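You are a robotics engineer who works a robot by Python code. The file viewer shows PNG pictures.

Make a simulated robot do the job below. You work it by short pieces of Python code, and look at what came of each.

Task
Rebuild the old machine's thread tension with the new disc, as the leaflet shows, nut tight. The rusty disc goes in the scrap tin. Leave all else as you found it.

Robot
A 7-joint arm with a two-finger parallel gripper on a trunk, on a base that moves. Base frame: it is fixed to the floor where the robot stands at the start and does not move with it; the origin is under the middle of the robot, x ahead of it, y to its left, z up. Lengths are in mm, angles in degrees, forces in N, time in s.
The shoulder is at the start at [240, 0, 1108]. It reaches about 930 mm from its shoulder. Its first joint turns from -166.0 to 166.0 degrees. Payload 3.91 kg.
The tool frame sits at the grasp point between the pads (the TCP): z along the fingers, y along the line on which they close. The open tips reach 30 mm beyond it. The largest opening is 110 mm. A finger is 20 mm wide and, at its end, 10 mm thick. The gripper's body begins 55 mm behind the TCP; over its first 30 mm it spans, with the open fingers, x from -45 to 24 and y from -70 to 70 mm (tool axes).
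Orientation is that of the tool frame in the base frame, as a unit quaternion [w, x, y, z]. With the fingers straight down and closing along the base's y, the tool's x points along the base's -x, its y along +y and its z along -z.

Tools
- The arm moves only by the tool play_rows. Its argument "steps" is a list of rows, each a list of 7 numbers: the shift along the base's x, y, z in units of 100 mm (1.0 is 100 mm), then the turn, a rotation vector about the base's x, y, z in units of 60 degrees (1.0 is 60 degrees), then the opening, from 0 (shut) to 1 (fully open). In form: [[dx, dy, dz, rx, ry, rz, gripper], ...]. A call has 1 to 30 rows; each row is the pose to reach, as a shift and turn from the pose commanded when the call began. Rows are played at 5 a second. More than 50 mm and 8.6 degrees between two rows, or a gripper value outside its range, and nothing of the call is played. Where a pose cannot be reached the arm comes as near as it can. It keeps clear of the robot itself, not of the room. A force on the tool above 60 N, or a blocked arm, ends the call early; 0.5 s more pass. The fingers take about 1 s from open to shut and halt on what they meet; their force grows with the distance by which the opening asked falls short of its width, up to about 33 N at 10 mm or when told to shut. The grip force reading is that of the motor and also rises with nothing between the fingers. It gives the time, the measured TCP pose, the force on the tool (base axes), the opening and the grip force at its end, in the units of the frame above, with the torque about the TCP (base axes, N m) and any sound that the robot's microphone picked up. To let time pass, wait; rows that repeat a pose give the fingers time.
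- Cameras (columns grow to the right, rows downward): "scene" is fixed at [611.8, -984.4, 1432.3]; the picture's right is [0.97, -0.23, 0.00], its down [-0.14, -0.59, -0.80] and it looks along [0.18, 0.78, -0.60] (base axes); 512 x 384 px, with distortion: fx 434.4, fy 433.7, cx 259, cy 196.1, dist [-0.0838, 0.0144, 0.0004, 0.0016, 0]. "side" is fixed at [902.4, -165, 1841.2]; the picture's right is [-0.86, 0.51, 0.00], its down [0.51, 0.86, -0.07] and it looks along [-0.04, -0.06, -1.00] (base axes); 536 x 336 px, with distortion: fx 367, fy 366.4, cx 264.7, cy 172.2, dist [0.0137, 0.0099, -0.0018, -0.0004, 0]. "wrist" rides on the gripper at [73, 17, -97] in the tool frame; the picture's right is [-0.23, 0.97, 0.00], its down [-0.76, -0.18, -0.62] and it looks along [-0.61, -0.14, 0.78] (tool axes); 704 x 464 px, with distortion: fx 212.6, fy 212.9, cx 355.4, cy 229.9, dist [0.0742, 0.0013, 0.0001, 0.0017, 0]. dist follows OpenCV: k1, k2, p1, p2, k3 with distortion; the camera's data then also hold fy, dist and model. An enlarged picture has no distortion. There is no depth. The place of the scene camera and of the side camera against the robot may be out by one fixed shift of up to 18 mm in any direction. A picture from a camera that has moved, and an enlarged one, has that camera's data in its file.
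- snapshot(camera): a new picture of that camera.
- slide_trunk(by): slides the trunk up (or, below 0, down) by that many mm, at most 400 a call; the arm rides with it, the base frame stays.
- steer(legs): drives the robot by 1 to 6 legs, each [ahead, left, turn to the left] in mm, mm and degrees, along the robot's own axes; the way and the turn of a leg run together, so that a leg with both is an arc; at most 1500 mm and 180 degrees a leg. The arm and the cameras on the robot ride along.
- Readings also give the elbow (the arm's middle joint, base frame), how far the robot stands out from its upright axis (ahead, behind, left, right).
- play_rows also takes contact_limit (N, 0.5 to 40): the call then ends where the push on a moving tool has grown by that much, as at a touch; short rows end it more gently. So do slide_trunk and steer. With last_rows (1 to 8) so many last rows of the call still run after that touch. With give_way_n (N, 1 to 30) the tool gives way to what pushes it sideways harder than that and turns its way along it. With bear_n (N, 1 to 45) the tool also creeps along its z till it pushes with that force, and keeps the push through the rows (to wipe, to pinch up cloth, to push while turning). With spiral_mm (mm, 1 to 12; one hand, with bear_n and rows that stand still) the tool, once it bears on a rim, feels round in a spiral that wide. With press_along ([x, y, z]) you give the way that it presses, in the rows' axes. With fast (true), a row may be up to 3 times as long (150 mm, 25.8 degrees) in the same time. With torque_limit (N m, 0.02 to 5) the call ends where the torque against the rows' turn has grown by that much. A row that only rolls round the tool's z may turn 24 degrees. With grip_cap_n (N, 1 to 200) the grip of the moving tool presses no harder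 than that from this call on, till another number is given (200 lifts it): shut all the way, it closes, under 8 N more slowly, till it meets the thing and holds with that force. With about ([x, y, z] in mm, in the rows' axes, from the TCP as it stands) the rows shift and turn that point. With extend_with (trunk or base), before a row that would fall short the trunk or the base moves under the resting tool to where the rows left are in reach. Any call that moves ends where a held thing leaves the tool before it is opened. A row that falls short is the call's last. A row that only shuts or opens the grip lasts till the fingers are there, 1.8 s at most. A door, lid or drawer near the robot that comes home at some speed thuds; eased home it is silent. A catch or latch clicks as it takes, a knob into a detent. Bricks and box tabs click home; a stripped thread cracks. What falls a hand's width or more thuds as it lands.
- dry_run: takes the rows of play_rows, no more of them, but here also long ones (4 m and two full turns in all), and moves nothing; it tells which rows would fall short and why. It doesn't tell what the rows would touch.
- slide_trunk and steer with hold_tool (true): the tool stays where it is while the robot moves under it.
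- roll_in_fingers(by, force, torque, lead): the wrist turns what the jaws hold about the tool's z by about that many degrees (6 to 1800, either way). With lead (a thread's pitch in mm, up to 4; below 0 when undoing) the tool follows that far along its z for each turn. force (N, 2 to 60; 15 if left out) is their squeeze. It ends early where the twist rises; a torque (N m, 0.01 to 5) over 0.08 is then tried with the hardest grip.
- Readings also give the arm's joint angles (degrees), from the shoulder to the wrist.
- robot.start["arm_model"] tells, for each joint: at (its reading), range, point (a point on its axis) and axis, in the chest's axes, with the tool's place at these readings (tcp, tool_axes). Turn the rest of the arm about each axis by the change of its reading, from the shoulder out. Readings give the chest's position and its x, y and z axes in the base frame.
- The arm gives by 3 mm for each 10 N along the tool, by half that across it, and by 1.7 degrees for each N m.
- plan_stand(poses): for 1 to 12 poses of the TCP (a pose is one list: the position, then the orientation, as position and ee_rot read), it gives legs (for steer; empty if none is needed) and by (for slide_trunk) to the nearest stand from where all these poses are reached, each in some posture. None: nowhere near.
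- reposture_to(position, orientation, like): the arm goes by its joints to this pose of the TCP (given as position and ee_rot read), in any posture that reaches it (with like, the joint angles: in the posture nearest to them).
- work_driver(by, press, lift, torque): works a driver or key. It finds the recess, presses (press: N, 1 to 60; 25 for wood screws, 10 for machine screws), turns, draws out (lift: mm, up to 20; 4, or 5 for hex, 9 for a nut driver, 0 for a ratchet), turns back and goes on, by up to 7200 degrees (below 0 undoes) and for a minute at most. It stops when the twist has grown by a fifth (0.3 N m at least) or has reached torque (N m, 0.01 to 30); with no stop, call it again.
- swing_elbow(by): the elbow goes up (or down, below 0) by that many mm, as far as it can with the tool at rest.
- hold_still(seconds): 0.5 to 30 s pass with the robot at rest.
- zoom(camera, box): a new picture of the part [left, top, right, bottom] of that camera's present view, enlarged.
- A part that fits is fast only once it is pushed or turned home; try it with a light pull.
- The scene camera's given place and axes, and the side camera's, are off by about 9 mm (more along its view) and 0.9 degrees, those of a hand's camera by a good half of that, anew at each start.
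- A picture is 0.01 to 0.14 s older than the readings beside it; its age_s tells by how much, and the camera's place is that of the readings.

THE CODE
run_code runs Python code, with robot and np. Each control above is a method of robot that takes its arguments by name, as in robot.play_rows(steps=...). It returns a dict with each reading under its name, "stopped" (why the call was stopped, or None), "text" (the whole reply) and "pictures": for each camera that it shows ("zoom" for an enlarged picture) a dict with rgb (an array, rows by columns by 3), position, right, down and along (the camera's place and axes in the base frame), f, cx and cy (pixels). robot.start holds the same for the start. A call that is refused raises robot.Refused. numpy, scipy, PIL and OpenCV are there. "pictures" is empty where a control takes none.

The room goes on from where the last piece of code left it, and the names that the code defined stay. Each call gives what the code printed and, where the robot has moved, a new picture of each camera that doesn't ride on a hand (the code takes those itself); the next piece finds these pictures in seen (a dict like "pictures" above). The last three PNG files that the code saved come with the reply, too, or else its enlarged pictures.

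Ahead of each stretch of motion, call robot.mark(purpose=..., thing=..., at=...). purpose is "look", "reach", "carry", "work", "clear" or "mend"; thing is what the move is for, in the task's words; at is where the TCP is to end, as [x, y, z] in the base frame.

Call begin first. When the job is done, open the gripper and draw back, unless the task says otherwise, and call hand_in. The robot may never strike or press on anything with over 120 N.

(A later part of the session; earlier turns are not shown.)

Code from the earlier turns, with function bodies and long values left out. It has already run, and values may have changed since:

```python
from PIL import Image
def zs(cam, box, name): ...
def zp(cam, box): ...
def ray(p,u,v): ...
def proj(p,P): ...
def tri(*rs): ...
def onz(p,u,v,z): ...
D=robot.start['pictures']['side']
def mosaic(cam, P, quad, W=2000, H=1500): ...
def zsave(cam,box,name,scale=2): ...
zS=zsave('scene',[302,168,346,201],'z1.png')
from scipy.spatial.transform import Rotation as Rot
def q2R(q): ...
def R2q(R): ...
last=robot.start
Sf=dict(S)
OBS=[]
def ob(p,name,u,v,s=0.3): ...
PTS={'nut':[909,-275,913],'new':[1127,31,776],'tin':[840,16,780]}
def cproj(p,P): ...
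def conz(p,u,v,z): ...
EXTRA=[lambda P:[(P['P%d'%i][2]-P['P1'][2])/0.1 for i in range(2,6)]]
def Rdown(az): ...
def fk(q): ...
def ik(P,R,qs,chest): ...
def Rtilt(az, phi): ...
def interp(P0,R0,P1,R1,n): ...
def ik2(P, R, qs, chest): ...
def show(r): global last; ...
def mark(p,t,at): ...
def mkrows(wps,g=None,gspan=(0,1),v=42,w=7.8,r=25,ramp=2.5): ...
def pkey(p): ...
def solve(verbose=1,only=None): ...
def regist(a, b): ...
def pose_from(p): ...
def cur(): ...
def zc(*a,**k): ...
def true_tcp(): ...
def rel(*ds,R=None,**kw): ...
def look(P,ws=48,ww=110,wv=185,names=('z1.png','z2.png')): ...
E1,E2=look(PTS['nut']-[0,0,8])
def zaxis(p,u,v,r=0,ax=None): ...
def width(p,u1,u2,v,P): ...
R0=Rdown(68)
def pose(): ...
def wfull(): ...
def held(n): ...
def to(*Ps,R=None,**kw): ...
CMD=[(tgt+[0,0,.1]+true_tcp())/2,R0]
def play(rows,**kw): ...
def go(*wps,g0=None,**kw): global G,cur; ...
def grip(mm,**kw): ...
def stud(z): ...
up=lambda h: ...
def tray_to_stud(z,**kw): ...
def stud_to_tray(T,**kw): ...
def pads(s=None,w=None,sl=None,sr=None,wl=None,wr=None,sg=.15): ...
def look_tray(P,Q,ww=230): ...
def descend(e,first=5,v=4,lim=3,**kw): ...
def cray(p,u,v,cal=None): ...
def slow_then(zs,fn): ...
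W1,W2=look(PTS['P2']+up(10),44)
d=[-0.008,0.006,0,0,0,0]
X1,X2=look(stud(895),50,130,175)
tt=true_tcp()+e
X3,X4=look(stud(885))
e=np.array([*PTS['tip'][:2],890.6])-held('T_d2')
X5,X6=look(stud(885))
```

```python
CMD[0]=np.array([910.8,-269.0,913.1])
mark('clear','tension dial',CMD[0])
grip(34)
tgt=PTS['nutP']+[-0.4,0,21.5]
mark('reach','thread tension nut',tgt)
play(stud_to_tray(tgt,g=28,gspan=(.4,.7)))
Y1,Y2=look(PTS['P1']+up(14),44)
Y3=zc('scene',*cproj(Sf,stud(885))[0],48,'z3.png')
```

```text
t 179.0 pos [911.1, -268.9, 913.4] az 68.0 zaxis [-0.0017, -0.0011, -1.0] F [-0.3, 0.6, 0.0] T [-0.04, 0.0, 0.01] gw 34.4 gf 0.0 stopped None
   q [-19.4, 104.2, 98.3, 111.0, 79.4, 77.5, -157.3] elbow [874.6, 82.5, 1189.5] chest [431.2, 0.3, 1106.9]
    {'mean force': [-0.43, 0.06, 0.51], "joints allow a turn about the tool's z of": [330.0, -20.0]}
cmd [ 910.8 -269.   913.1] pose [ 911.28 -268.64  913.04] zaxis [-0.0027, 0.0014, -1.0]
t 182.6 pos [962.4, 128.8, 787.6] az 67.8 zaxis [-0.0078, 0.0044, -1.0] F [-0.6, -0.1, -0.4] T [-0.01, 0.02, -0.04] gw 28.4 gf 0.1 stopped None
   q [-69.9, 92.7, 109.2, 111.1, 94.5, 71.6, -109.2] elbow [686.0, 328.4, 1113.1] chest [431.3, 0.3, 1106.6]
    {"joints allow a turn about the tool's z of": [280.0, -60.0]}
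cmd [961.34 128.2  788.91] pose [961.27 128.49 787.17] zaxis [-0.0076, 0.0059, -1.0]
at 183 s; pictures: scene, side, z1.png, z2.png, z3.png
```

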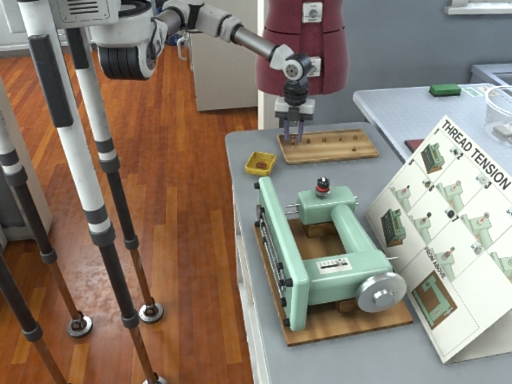

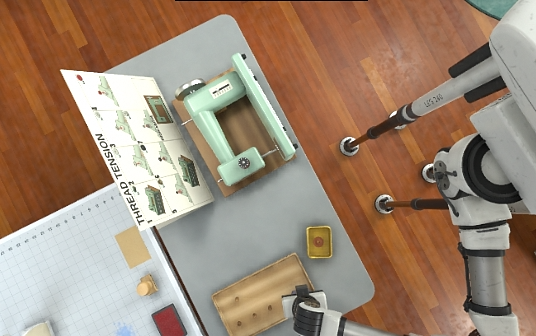

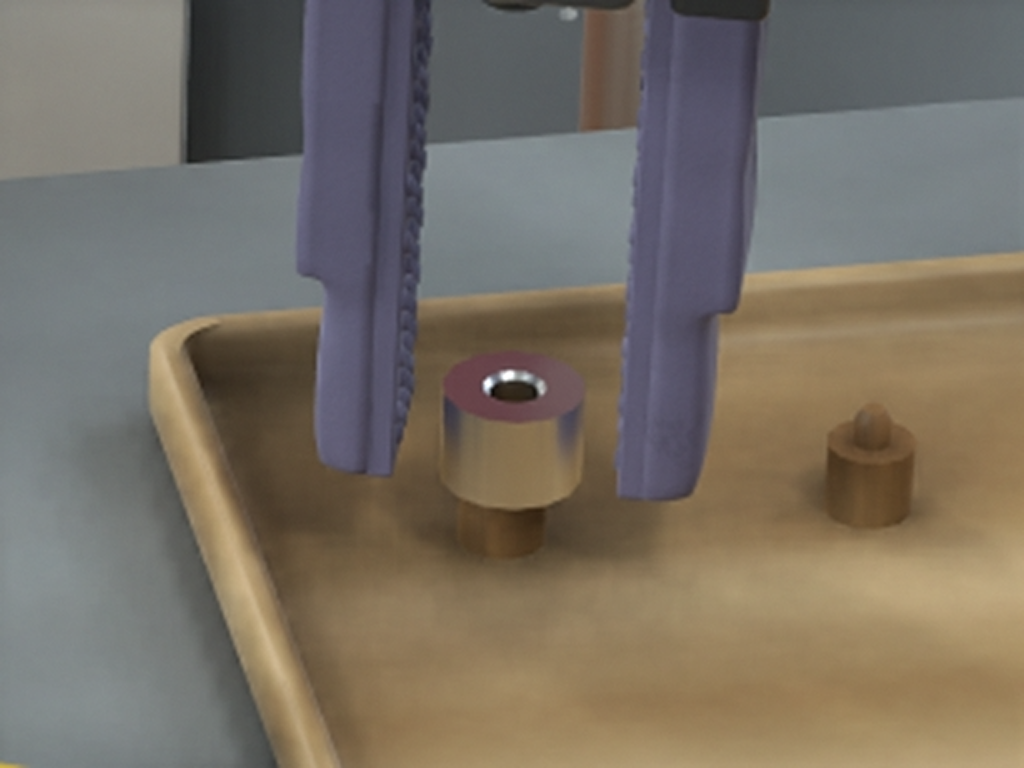

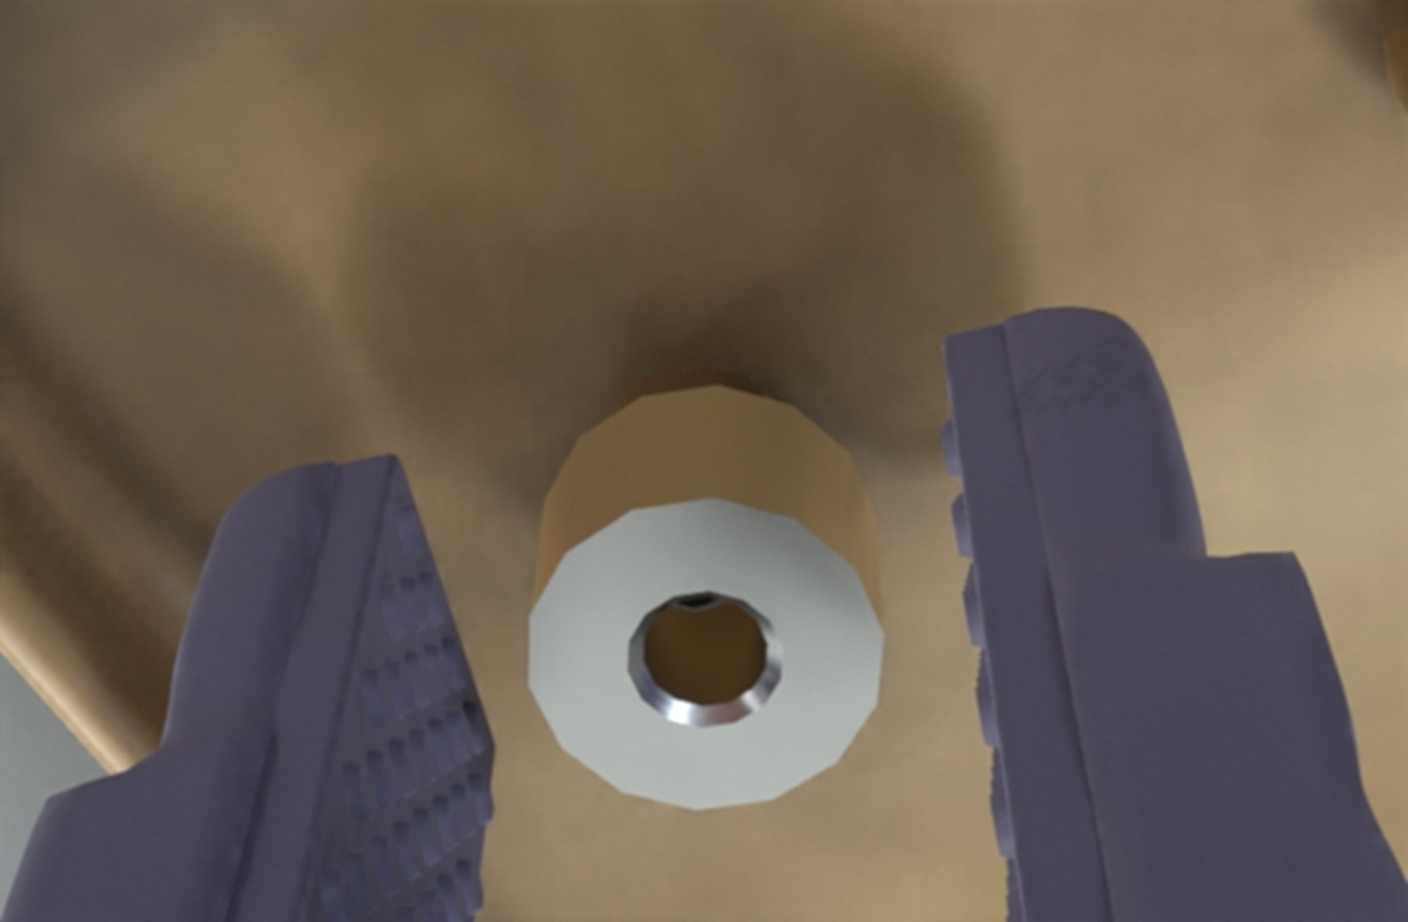

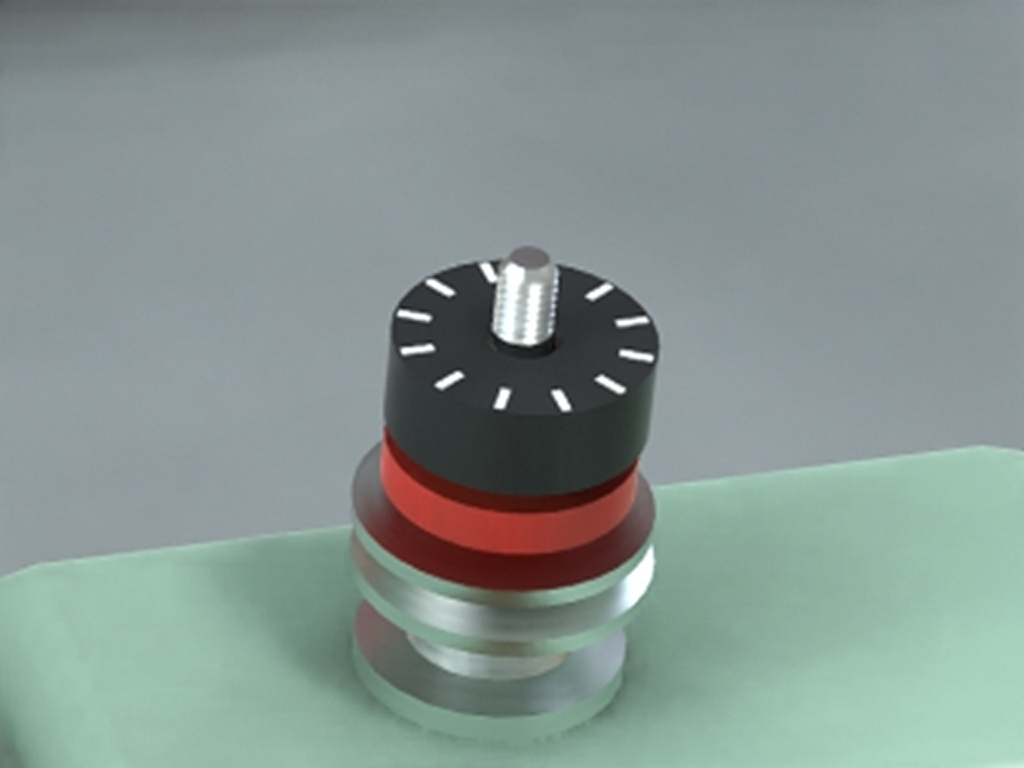

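```python
PTS['nutQ']=PTS['nutP'].copy()
EXTRA.append(lambda P:[(P['nutQ'][2]-P['nutP'][2])/0.1])
pads(Y1,Y2,(391,477),(618,497),(396,453),(944,335),sg=.2);ob(Y1,'nutQ',514,386,.2);ob(Y2,'nutQ',705.5,660,.1)
solve(only=['nutQ']);e=PTS['nutQ']+up(21)-true_tcp();print(true_tcp(),e)
assert np.abs(e).max()<2
CMD[0]=true_tcp();CMD[1]=Rot.from_rotvec((cur()[1]*R0.inv()).as_rotvec()*0.8)*R0
mark('reach','thread tension nut',CMD[0]+e)
d=go(CMD[0]+e)[-1][:6]
play([d+[23/110],d+[0]],grip_cap_n=15)
assert 15.5<last['grip_width']<20
mark('carry','thread tension nut',stud(929))
play(slow_then([2,7,14],lambda:tray_to_stud(939.5)))
Z1,Z2=look(stud(900),50,130,175)
```

```text
4 wrist ('pad', -1, 1) [-0.01 -0.32]
cost 79.1
nutQ [961.22 128.18 767.46] [0.23 0.37 0.38]
[961.27 128.49 787.17  28.4 ] [ 0.56  0.2   0.23 -0.   -0.02  0.01  0.04]
[961.83 128.69 787.4 ] [-0.61 -0.52  1.06]
t 183.9 pos [962.1, 128.9, 788.2] az 68.4 zaxis [0.0022, -0.0033, -1.0] F [0.3, 0.4, 0.3] T [0.01, -0.01, 0.02] gw 17.2 gf 13.0 stopped None
   q [-70.4, 92.6, 109.0, 111.5, 94.5, 71.2, -109.7] elbow [679.9, 326.3, 1111.7] chest [431.2, 0.3, 1106.6]
    {"joints allow a turn about the tool's z of": [280.0, -60.0]}
cmd [961.22 128.18 788.46] pose [961.19 128.72 788.95] zaxis [-0.0, -0.004, -1.0]
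t 187.9 pos [909.5, -268.7, 941.2] az 68.4 zaxis [0.0006, -0.0044, -1.0] F [0.3, 0.7, 0.2] T [0.02, 0.0, 0.0] gw 17.1 gf 12.3 stopped None
   q [-20.1, 107.1, 95.9, 111.0, 75.9, 78.4, -157.0] elbow [867.3, 87.0, 1207.1] chest [431.1, 0.8, 1106.5]
    {"joints allow a turn about the tool's z of": [330.0, -20.0]}
cmd [ 910.44 -268.8   939.5 ] pose [ 909.58 -269.35  940.78] zaxis [-0.0001, -0.0044, -1.0]
at 188 s; pictures: scene, side, z1.png, z2.png
```

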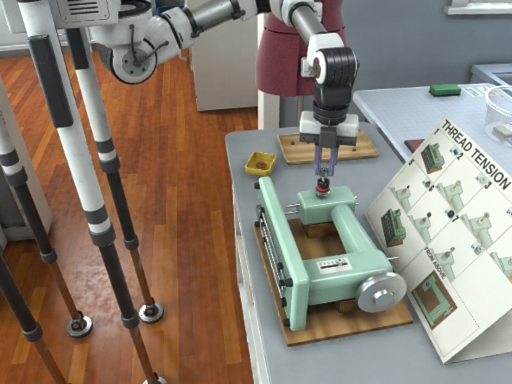

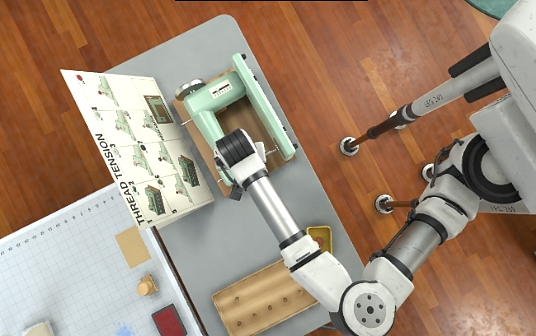

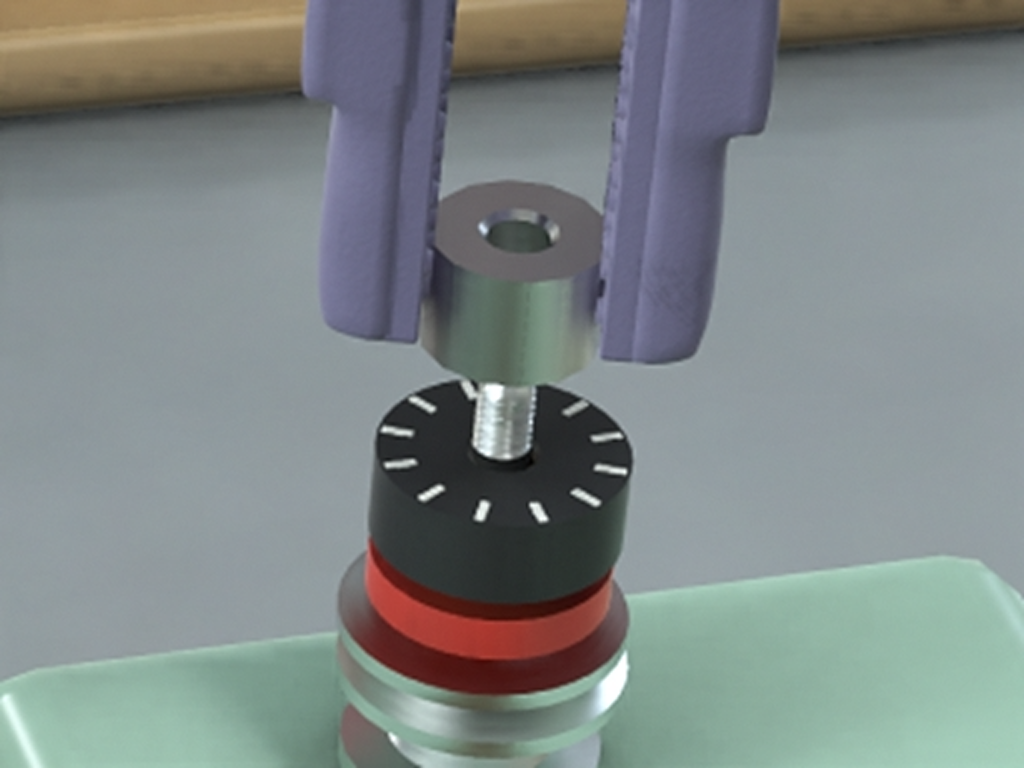

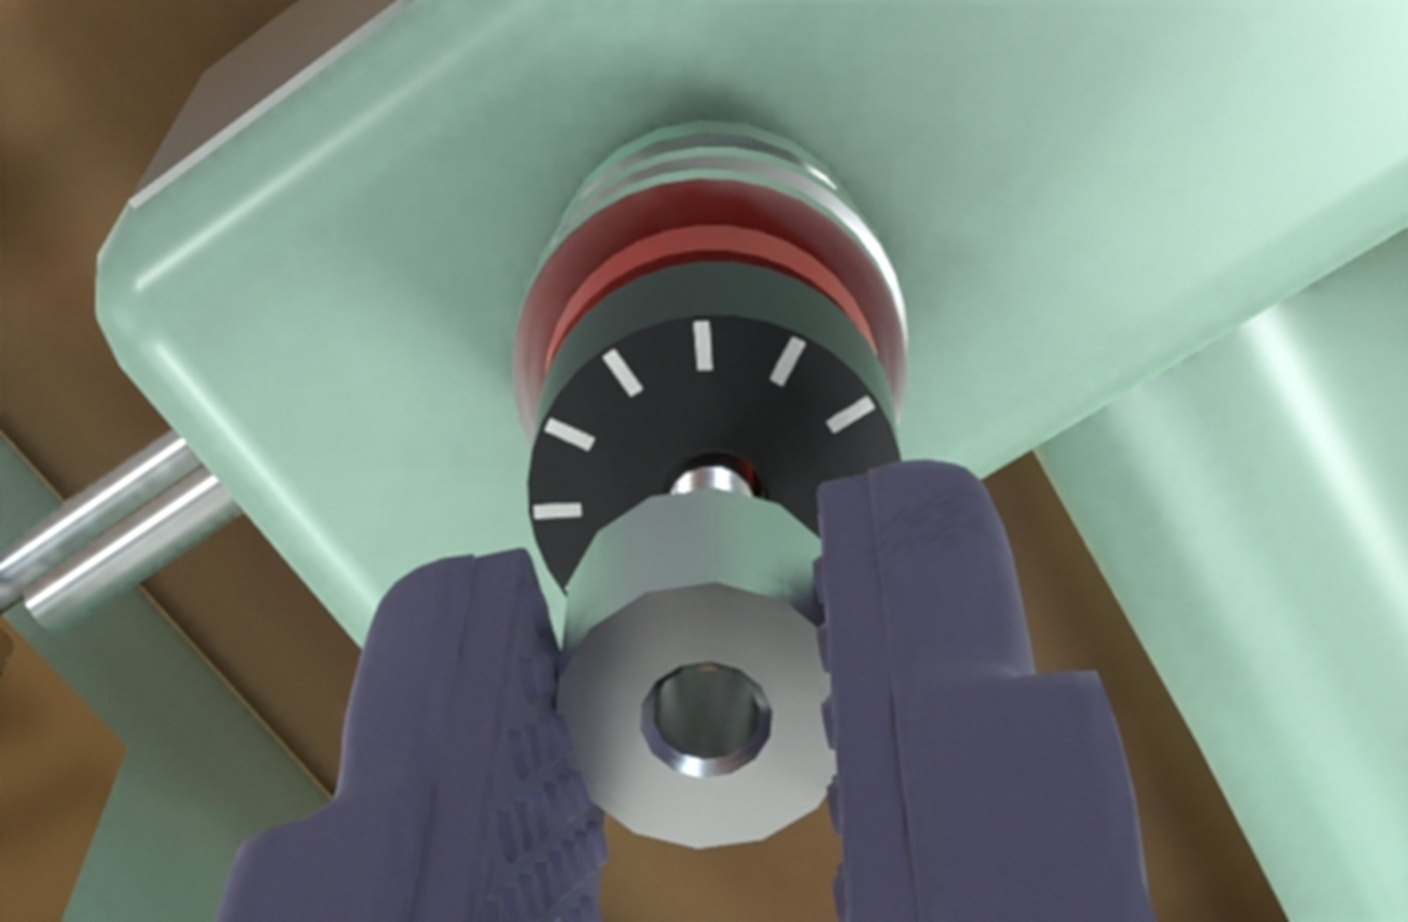

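```python
PTS['T_n2']=np.array([0,0,21.]);PTS['tick']=stud(890.7)+[4,12,0]
pads(X5,X6,(375,440),(657,468),(412,449),(923,339));ob(X6,'tip',695,720,.1);ob(X6,'tick',684,396,.15)
ob(Z2,'tick',701.5,321,.15);ob(Y3,'tick',484,263,.25)
pads(Z1,Z2,(416,343),(602,359),(526,547),(818,486));ob(Z1,'T_n2',519,230.5,.15);ob(Z2,'T_n2',706.5,718.5,.1)
solve(only=['T_n2','tip','tick'])
e=np.array([*PTS['tip'][:2],907.0])-held('T_n2');print(true_tcp(),e)
assert np.abs(e[:2]).max()<2
e[0]-=0.3
CMD[0]=true_tcp()
mark('carry','thread tension nut',CMD[0]+e)
descend(e,first=3,v=2,lim=4)
Z3,Z4=look(PTS['nut'])
```

```text
4 wrist ('pad', -1, 1) [ 0.01 -0.27]
222 scene ('pad', -1, 1) [-0.34 -0.1 ]
225 wrist tip [ 0.19 -0.01]
226 wrist tick [-1.07  0.19]
227 wrist tick [-0.86  0.16]
228 scene tick [5.32 1.11]
230 scene ('pad', -1, 1) [-0.43 -0.04]
cost 378.6
tip [ 910.4  -268.76  900.43] [0.11 0.12 0.33]
T_n2 [-0.1   0.09 21.54] [0.13 0.09 0.35]
tick [ 915.96 -257.49  889.87] [0.17 0.19 0.4 ]
[ 909.58 -269.35  940.78   17.1 ] [-0.12  0.06  0.24  0.07  0.13  0.15  0.09]
[ 909.46 -269.28  941.02] [  0.89   0.74 -12.48]
t 190.2 pos [910.5, -268.5, 929.1] az 68.4 zaxis [0.0006, -0.0044, -1.0] F [0.1, -0.6, 0.7] T [-0.01, 0.01, -0.02] gw 17.1 gf 13.0 stopped stopped in row 8: the force on the tool changed by as much as was asked; the commanded pose now lies on the row's line, as far along as the tool got
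   q [-19.9, 106.3, 97.1, 111.1, 77.1, 77.5, -157.1] elbow [870.0, 84.3, 1201.9] chest [431.1, 0.9, 1106.4]
    {"joints allow a turn about the tool's z of": [330.0, -20.0], 'stopped in row 8': "the force on the tool changed by as much as was asked; the commanded pose now lies on the row's line, as far along as the tool got"}
cmd [ 909.58 -267.04  928.57] pose [ 909.58 -267.04  928.57] zaxis [-0.0001, -0.0044, -1.0]
at 190 s; pictures: scene, side, z1.png, z2.png
```

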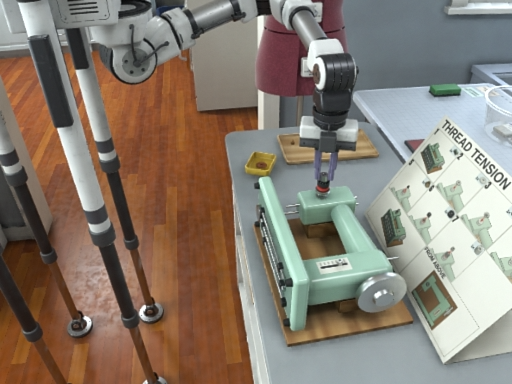

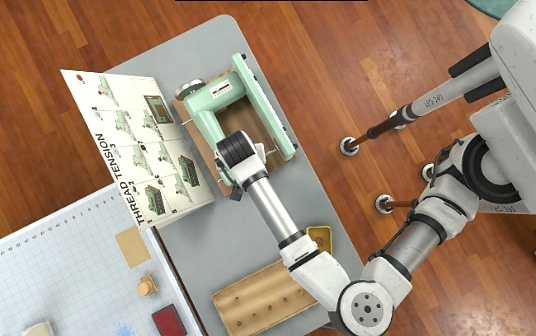

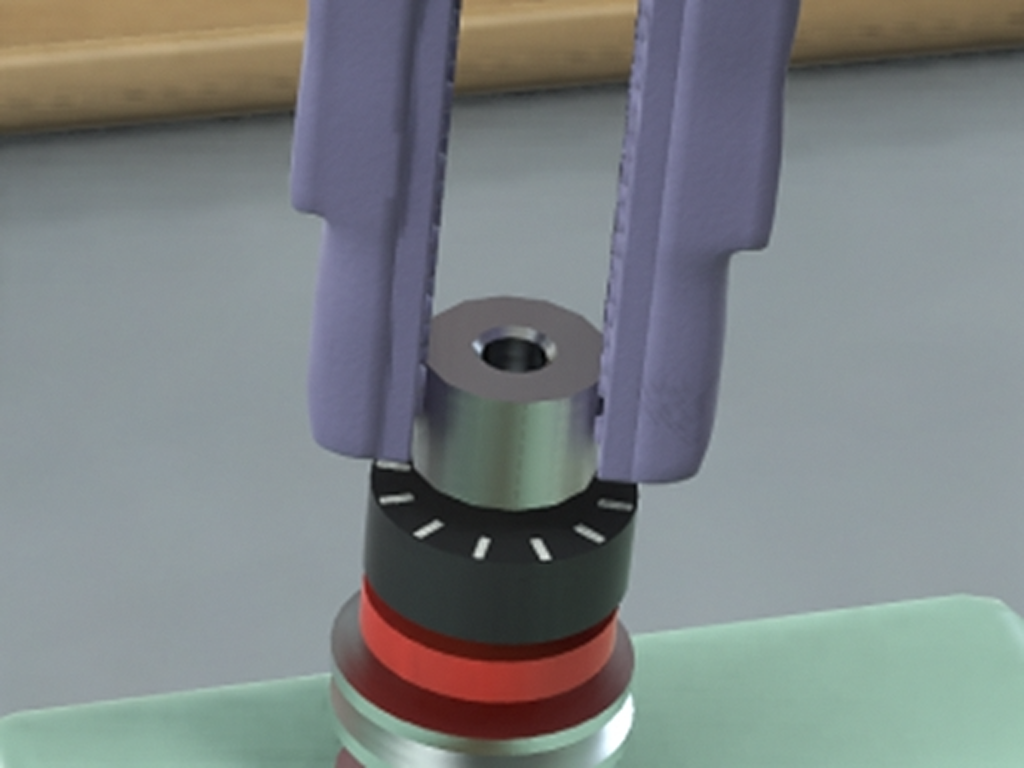

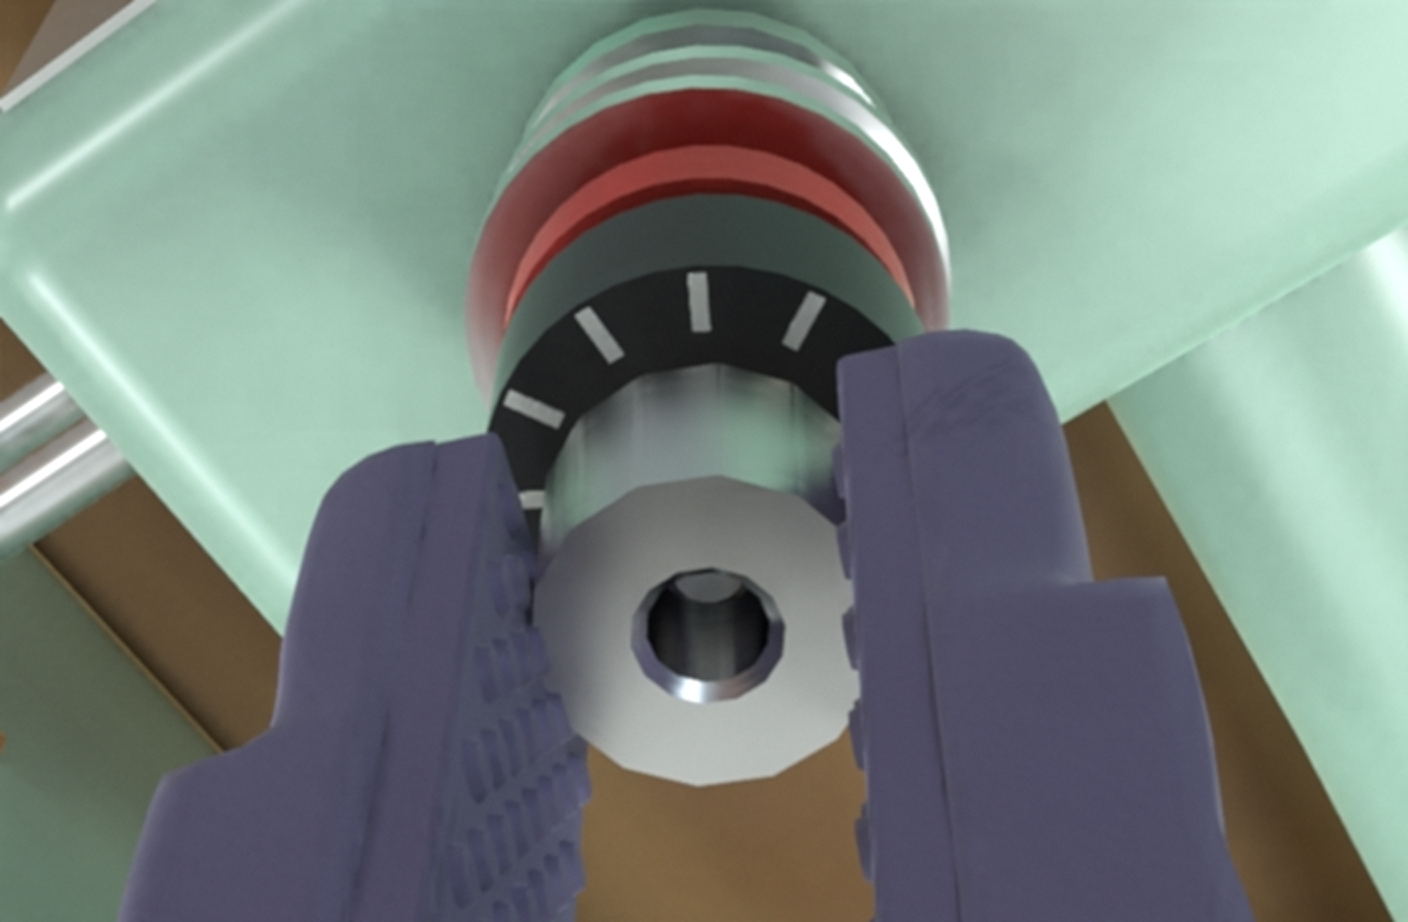

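```python
OBS[:]=[o for o in OBS if not(o[0] is Y3 and o[1]=='tick')]
ob(Z4,'tick',697,273,.15);pads(Z3,Z4,(410,462),(599,480),(497,431),(837,359));ob(Z3,'T_n2',515,349,.15);ob(Z4,'T_n2',707.5,635,.1)
solve(only=['T_n2','tip']);print(held('T_n2'),true_tcp())
mark('work','thread tension nut',true_tcp()-up(1))
rows=[[0,0,0,0,0,-a/60,0] for a in [6,18,36,56,76,96,116,136,156,176,196,216,236,256,276,292,300]]
r=play(rows,bear_n=3,torque_limit=0.12)
a1,a2=look(PTS['nut'])
```

```text
4 wrist ('pad', -1, 1) [-0.01 -0.33]
cost 89.6
tip [ 910.4  -268.74  900.4 ] [0.11 0.12 0.33]
T_n2 [-0.2 -0.  21.6] [0.09 0.06 0.32]
[ 909.58 -267.04  928.57   17.1 ] [ 1.09 -1.07  0.5  -0.02 -0.02  0.   -0.07]
[ 910.59 -268.39  907.48] [ 910.67 -268.11  929.07]
t 194.0 pos [909.8, -268.2, 927.8] az 127.8 zaxis [0.0, 0.0, -1.0] F [-2.8, 0.1, 3.5] T [-0.05, 0.1, 0.01] gw 17.1 gf 12.7 stopped None
   q [-20.3, 94.4, 89.0, 110.9, 85.5, 89.5, 141.5] elbow [882.0, 91.2, 1131.7] chest [430.8, 1.1, 1106.5]
    {"joints allow a turn about the tool's z of": [30.0, -320.0]}
cmd [ 909.68 -268.72  928.5 ] pose [ 909.68 -268.72  928.5 ] zaxis [0.0007, 0.0004, -1.0]
at 194 s; pictures: scene, side, z1.png, z2.png
```

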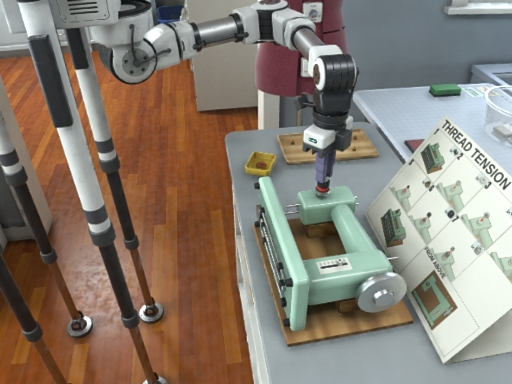

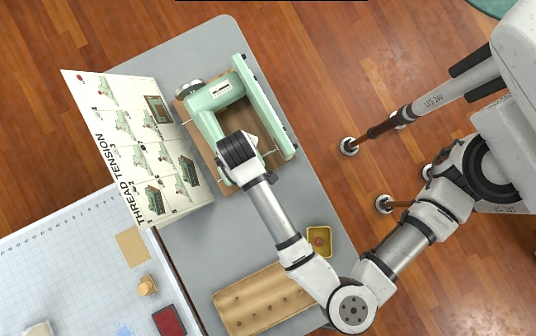

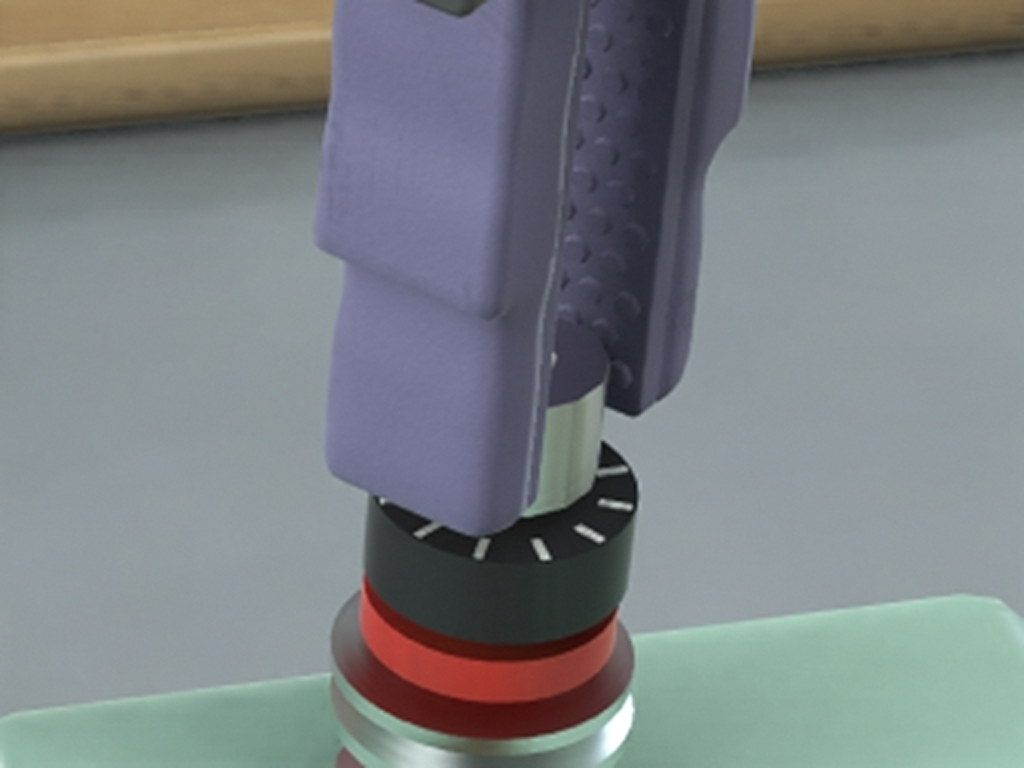

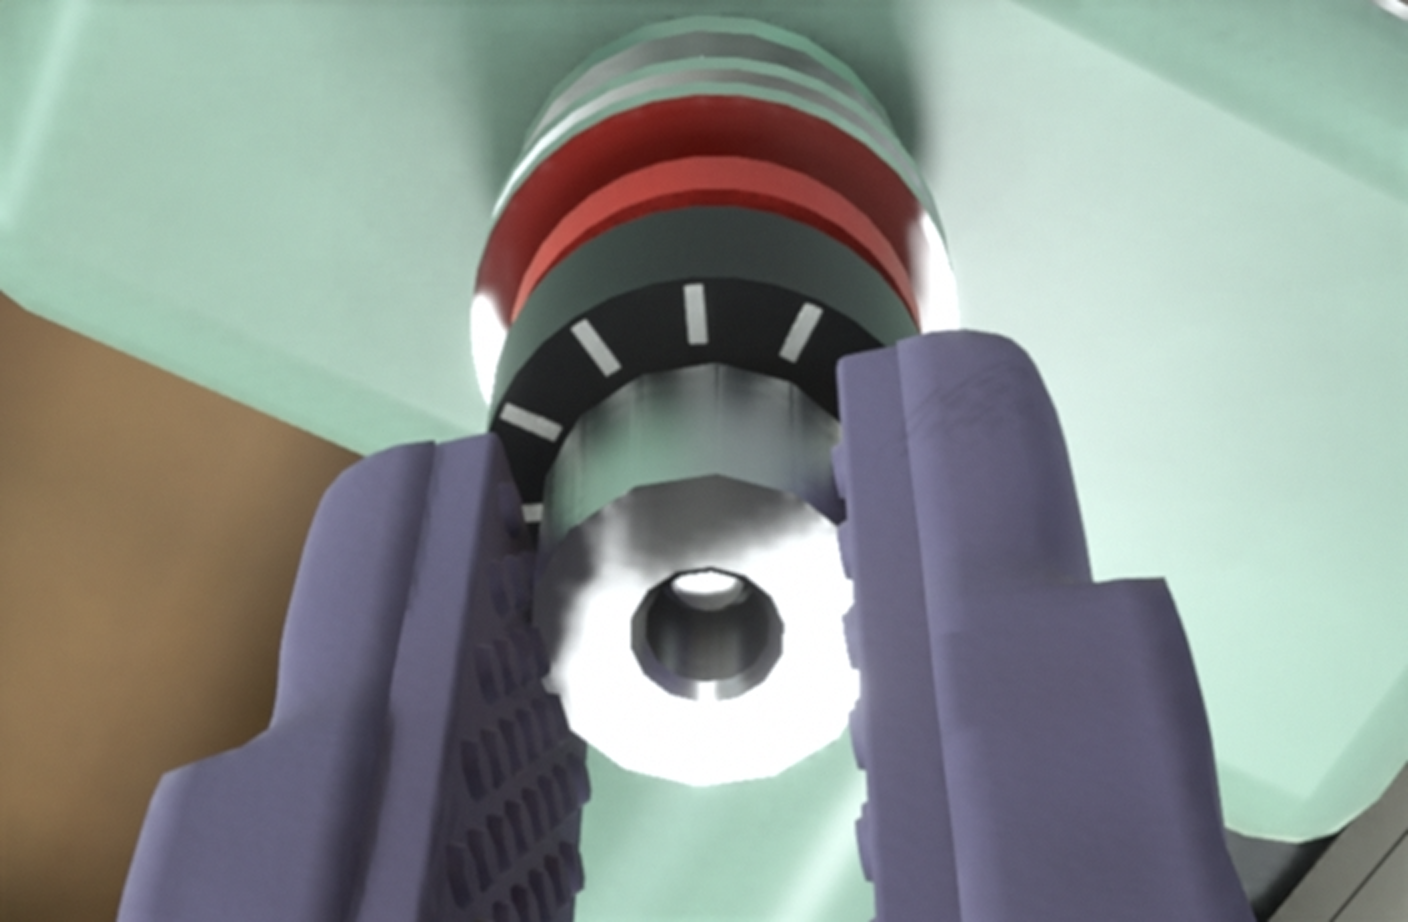

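```python
mark('work','thread tension nut',stud(925))
r=show(robot.roll_in_fingers(by=1620,force=15,torque=0.25,lead=1.0));pose()
print(r['text'][-300:])
a3,a4=look(PTS['nut']-up(8))
```

```text
t 250.6 pos [910.6, -269.1, 925.5] az 230.1 zaxis [0.0134, -0.0004, -0.9999] F [0.0, -0.5, -0.1] T [-0.01, -0.02, -0.04] gw 27.8 gf 0.0 stopped the twist at the wrist rose to the torque asked for
   q [-20.0, 102.9, 95.2, 111.4, 80.5, 80.7, 40.0] elbow [870.2, 87.6, 1183.3] chest [431.1, 0.9, 1106.4]
    {'mean force': [-0.04, 0.06, -0.13], 'fingers rolled': 1152.0, 'strokes': 9}
pose [ 910.38 -267.83  926.38] zaxis [0.012, 0.0034, -0.9999]
n, up): [-621.0, 62.0]
robot x, y, heading: [292.0, -3.8, -0.2]
stands out: [677.0, 340.0, 340.0, 340.0]
chest position: [431.1, 0.9, 1106.4]
chest axes: [[1.0, 0.0, 0.0], [0.0, 1.0, 0.0], [0.0, 0.0, 1.0]]
fingers rolled: 1152.0
strokes: 9
stopped: the twist at the wrist rose to the torque asked for
at 251 s; pictures: scene, side, z1.png, z2.png
```

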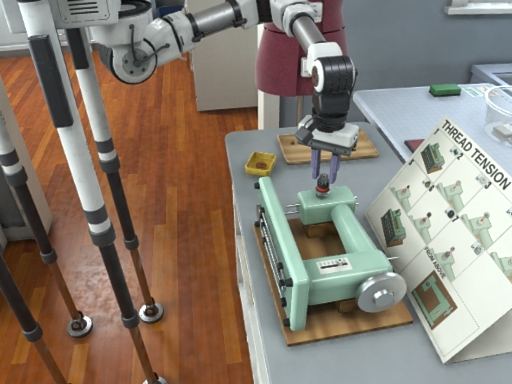

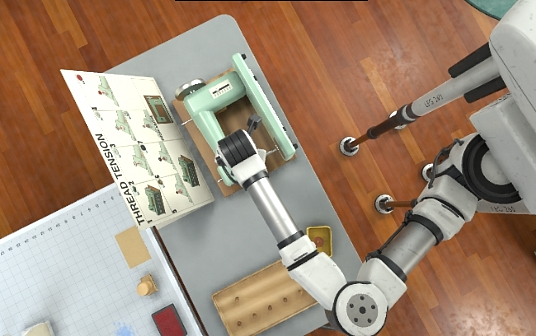

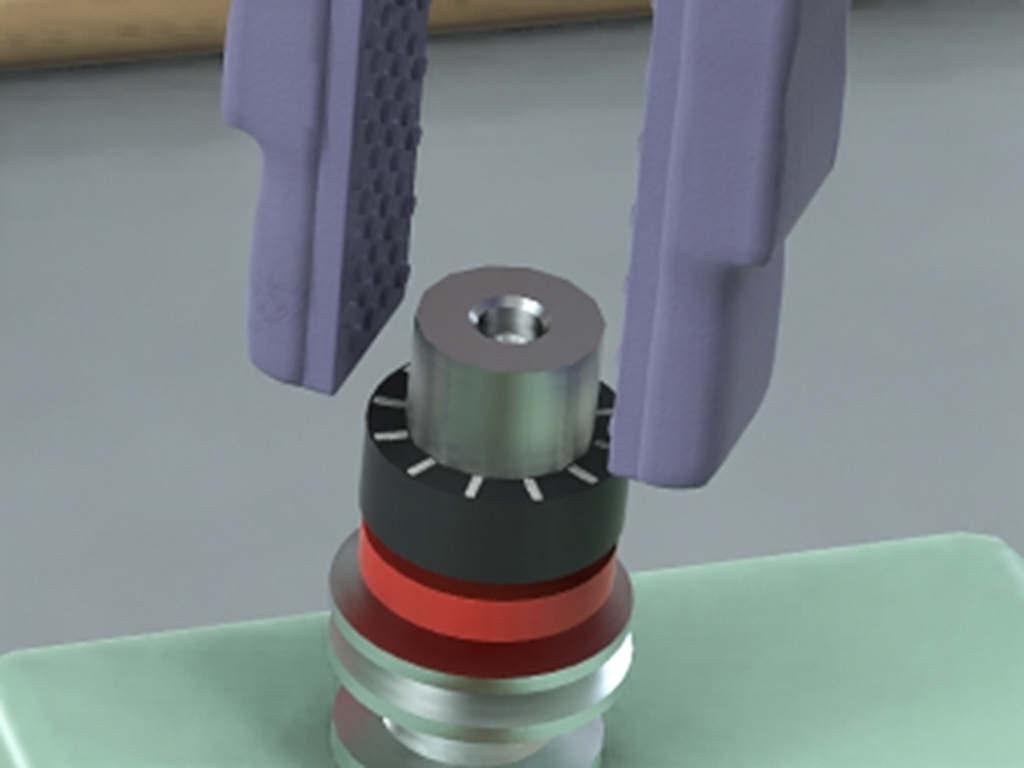

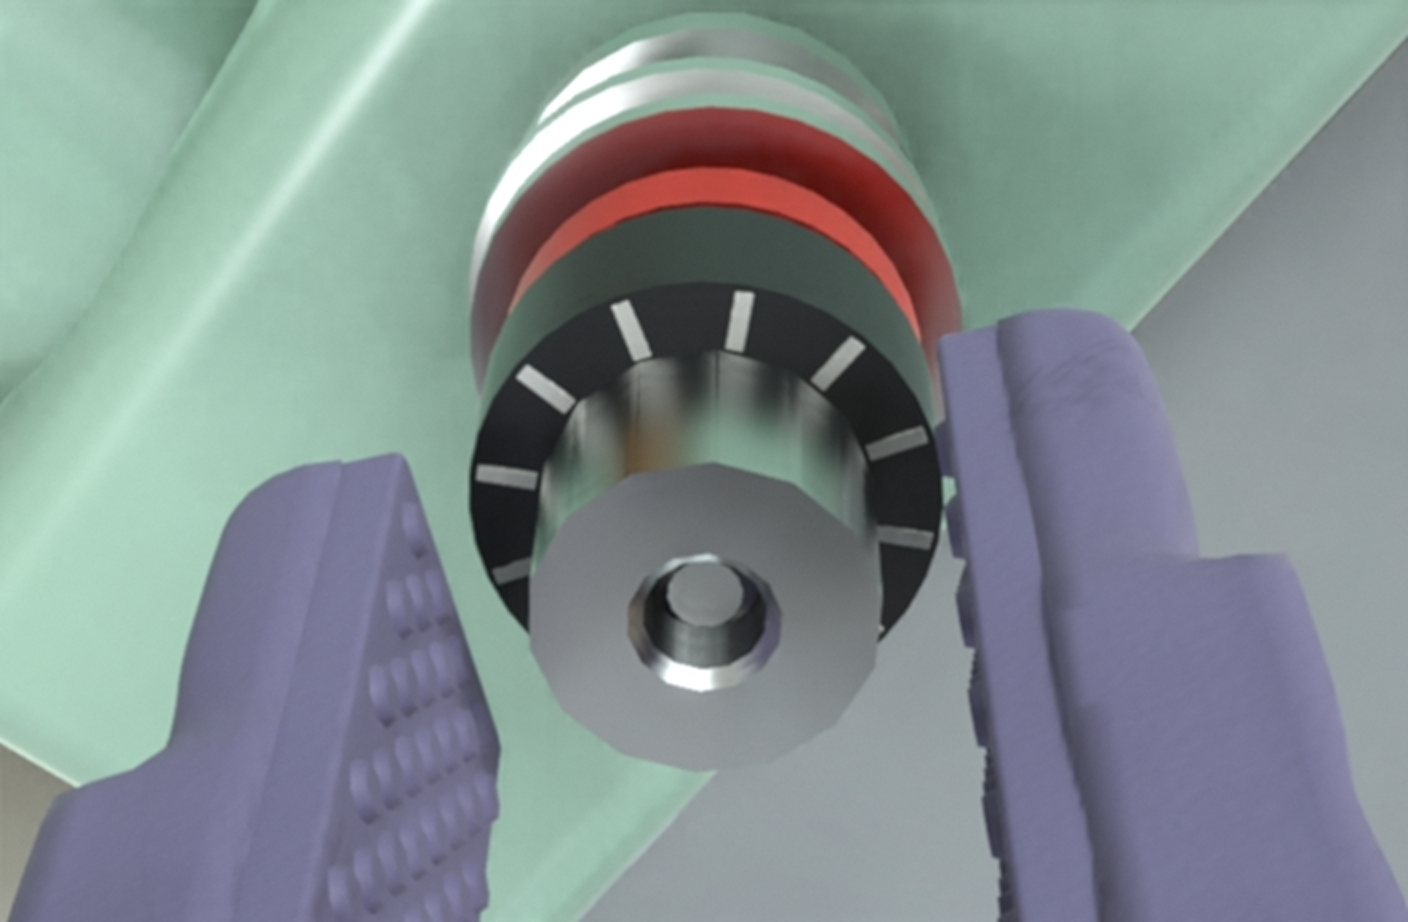

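```python
from scipy.ndimage import map_coordinates,gaussian_filter
from scipy.optimize import minimize
def fitnut(p,th0):
    im=gaussian_filter(p['rgb'].astype(float),(0.8,0.8,0))
    side=np.array([0.922,-0.387,0])
    def sc(x):
        a=np.radians(x[2]+30*np.arange(13));C=PTS['nut']+side*x[0]+up(x[1])
        V=cproj(p,C+x[3]*np.stack([np.cos(a),np.sin(a),0*a],1));V=(V+.5)/p['scale']-.5;s=0
        for i in range(12):
            d=V[i+1]-V[i];n=np.array([-d[1],d[0]])/np.linalg.norm(d);P=V[i]+np.linspace(.1,.9,12)[:,None]*d
            g=np.stack([map_coordinates(im[...,c],(P+.6*n).T[::-1],order=3,prefilter=False)-map_coordinates(im[...,c],(P-.6*n).T[::-1],order=3,prefilter=False) for c in range(3)])
            s+=np.log(np.linalg.norm(g,axis=0).mean()+1)
        return -s
    r=minimize(sc,[0,0,th0,9.45],method='Nelder-Mead',options=dict(initial_simplex=np.array([0,0,th0,9.45])+np.vstack([np.zeros(4),np.diag([.15,.15,5,.1])]),xatol=1e-3,fatol=1e-5))
    return r.x,r.fun
a5=zsave('scene',[302,168,346,201],'z1.png');a5.update(cam='scene',scale=2)
for n,p in(('before zS',zS),('before E1',E1),('after a3',a3),('after a5',a5)):
    x,f=min((fitnut(p,t) for t in(0,10,20)),key=lambda t:t[1]);print(n,'side %.3f dz %.3f angle %.1f r %.2f'%(x[0],x[1],x[2]%30,x[3]))
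```

```text
before zS side 0.048 dz -0.053 angle 0.4 r 9.61
before E1 side -0.054 dz -0.123 angle 22.6 r 9.61
after a3 side -0.047 dz -0.123 angle 13.4 r 9.59
after a5 side 0.079 dz -0.061 angle 13.4 r 9.61
at 251 s; pictures: z1.png
```

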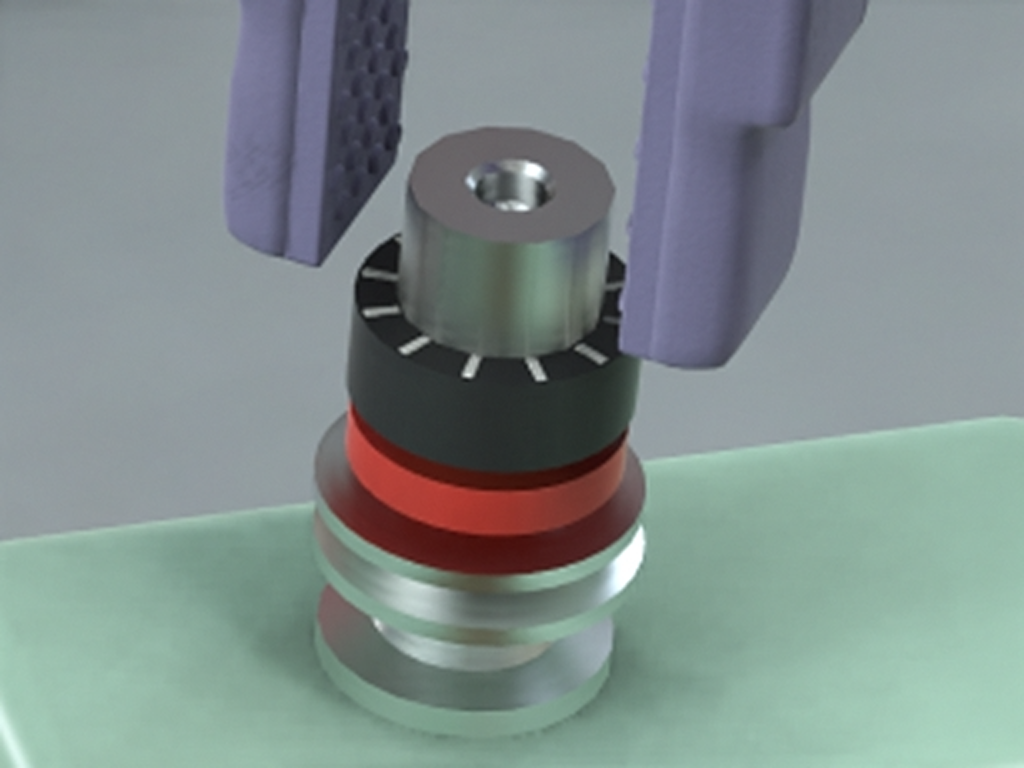

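```python
CMD[0],CMD[1]=cur();G=last['grip_width']/110
Re=CMD[1]
end=np.array([790,-300,1080.])
mark('clear','thread tension nut',end)
play(go((CMD[0]+up(100),Re),(end,Re),r=45,g=80,gspan=(.15,.8)))
b1=zsave('scene',[302,168,346,201],'z1.png')
b2=zsave('scene',[225,115,425,265],'z2.png')
Dn=robot.snapshot(camera='side')['pictures']['side']['rgb']
Image.fromarray(np.hstack([D['rgb'],Dn])).save('z3.png')
```

```text
t 252.6 pos [789.0, -300.3, 1080.2] az 229.9 zaxis [0.0161, -0.0013, -0.9999] F [0.1, 0.0, -0.3] T [0.02, 0.0, -0.01] gw 80.1 gf 0.1 stopped None
   q [-14.8, 111.4, 73.7, 117.7, 64.5, 93.8, 23.3] elbow [863.1, 51.6, 1247.1] chest [431.1, 0.9, 1106.5]
    {"joints allow a turn about the tool's z of": [150.0, -200.0]}
cmd [ 790. -300. 1080.] pose [ 789.64 -299.75 1079.42] zaxis [0.0169, -0.0002, -0.9999]
at 253 s; pictures: scene, side, z1.png, z2.png, z3.png
```

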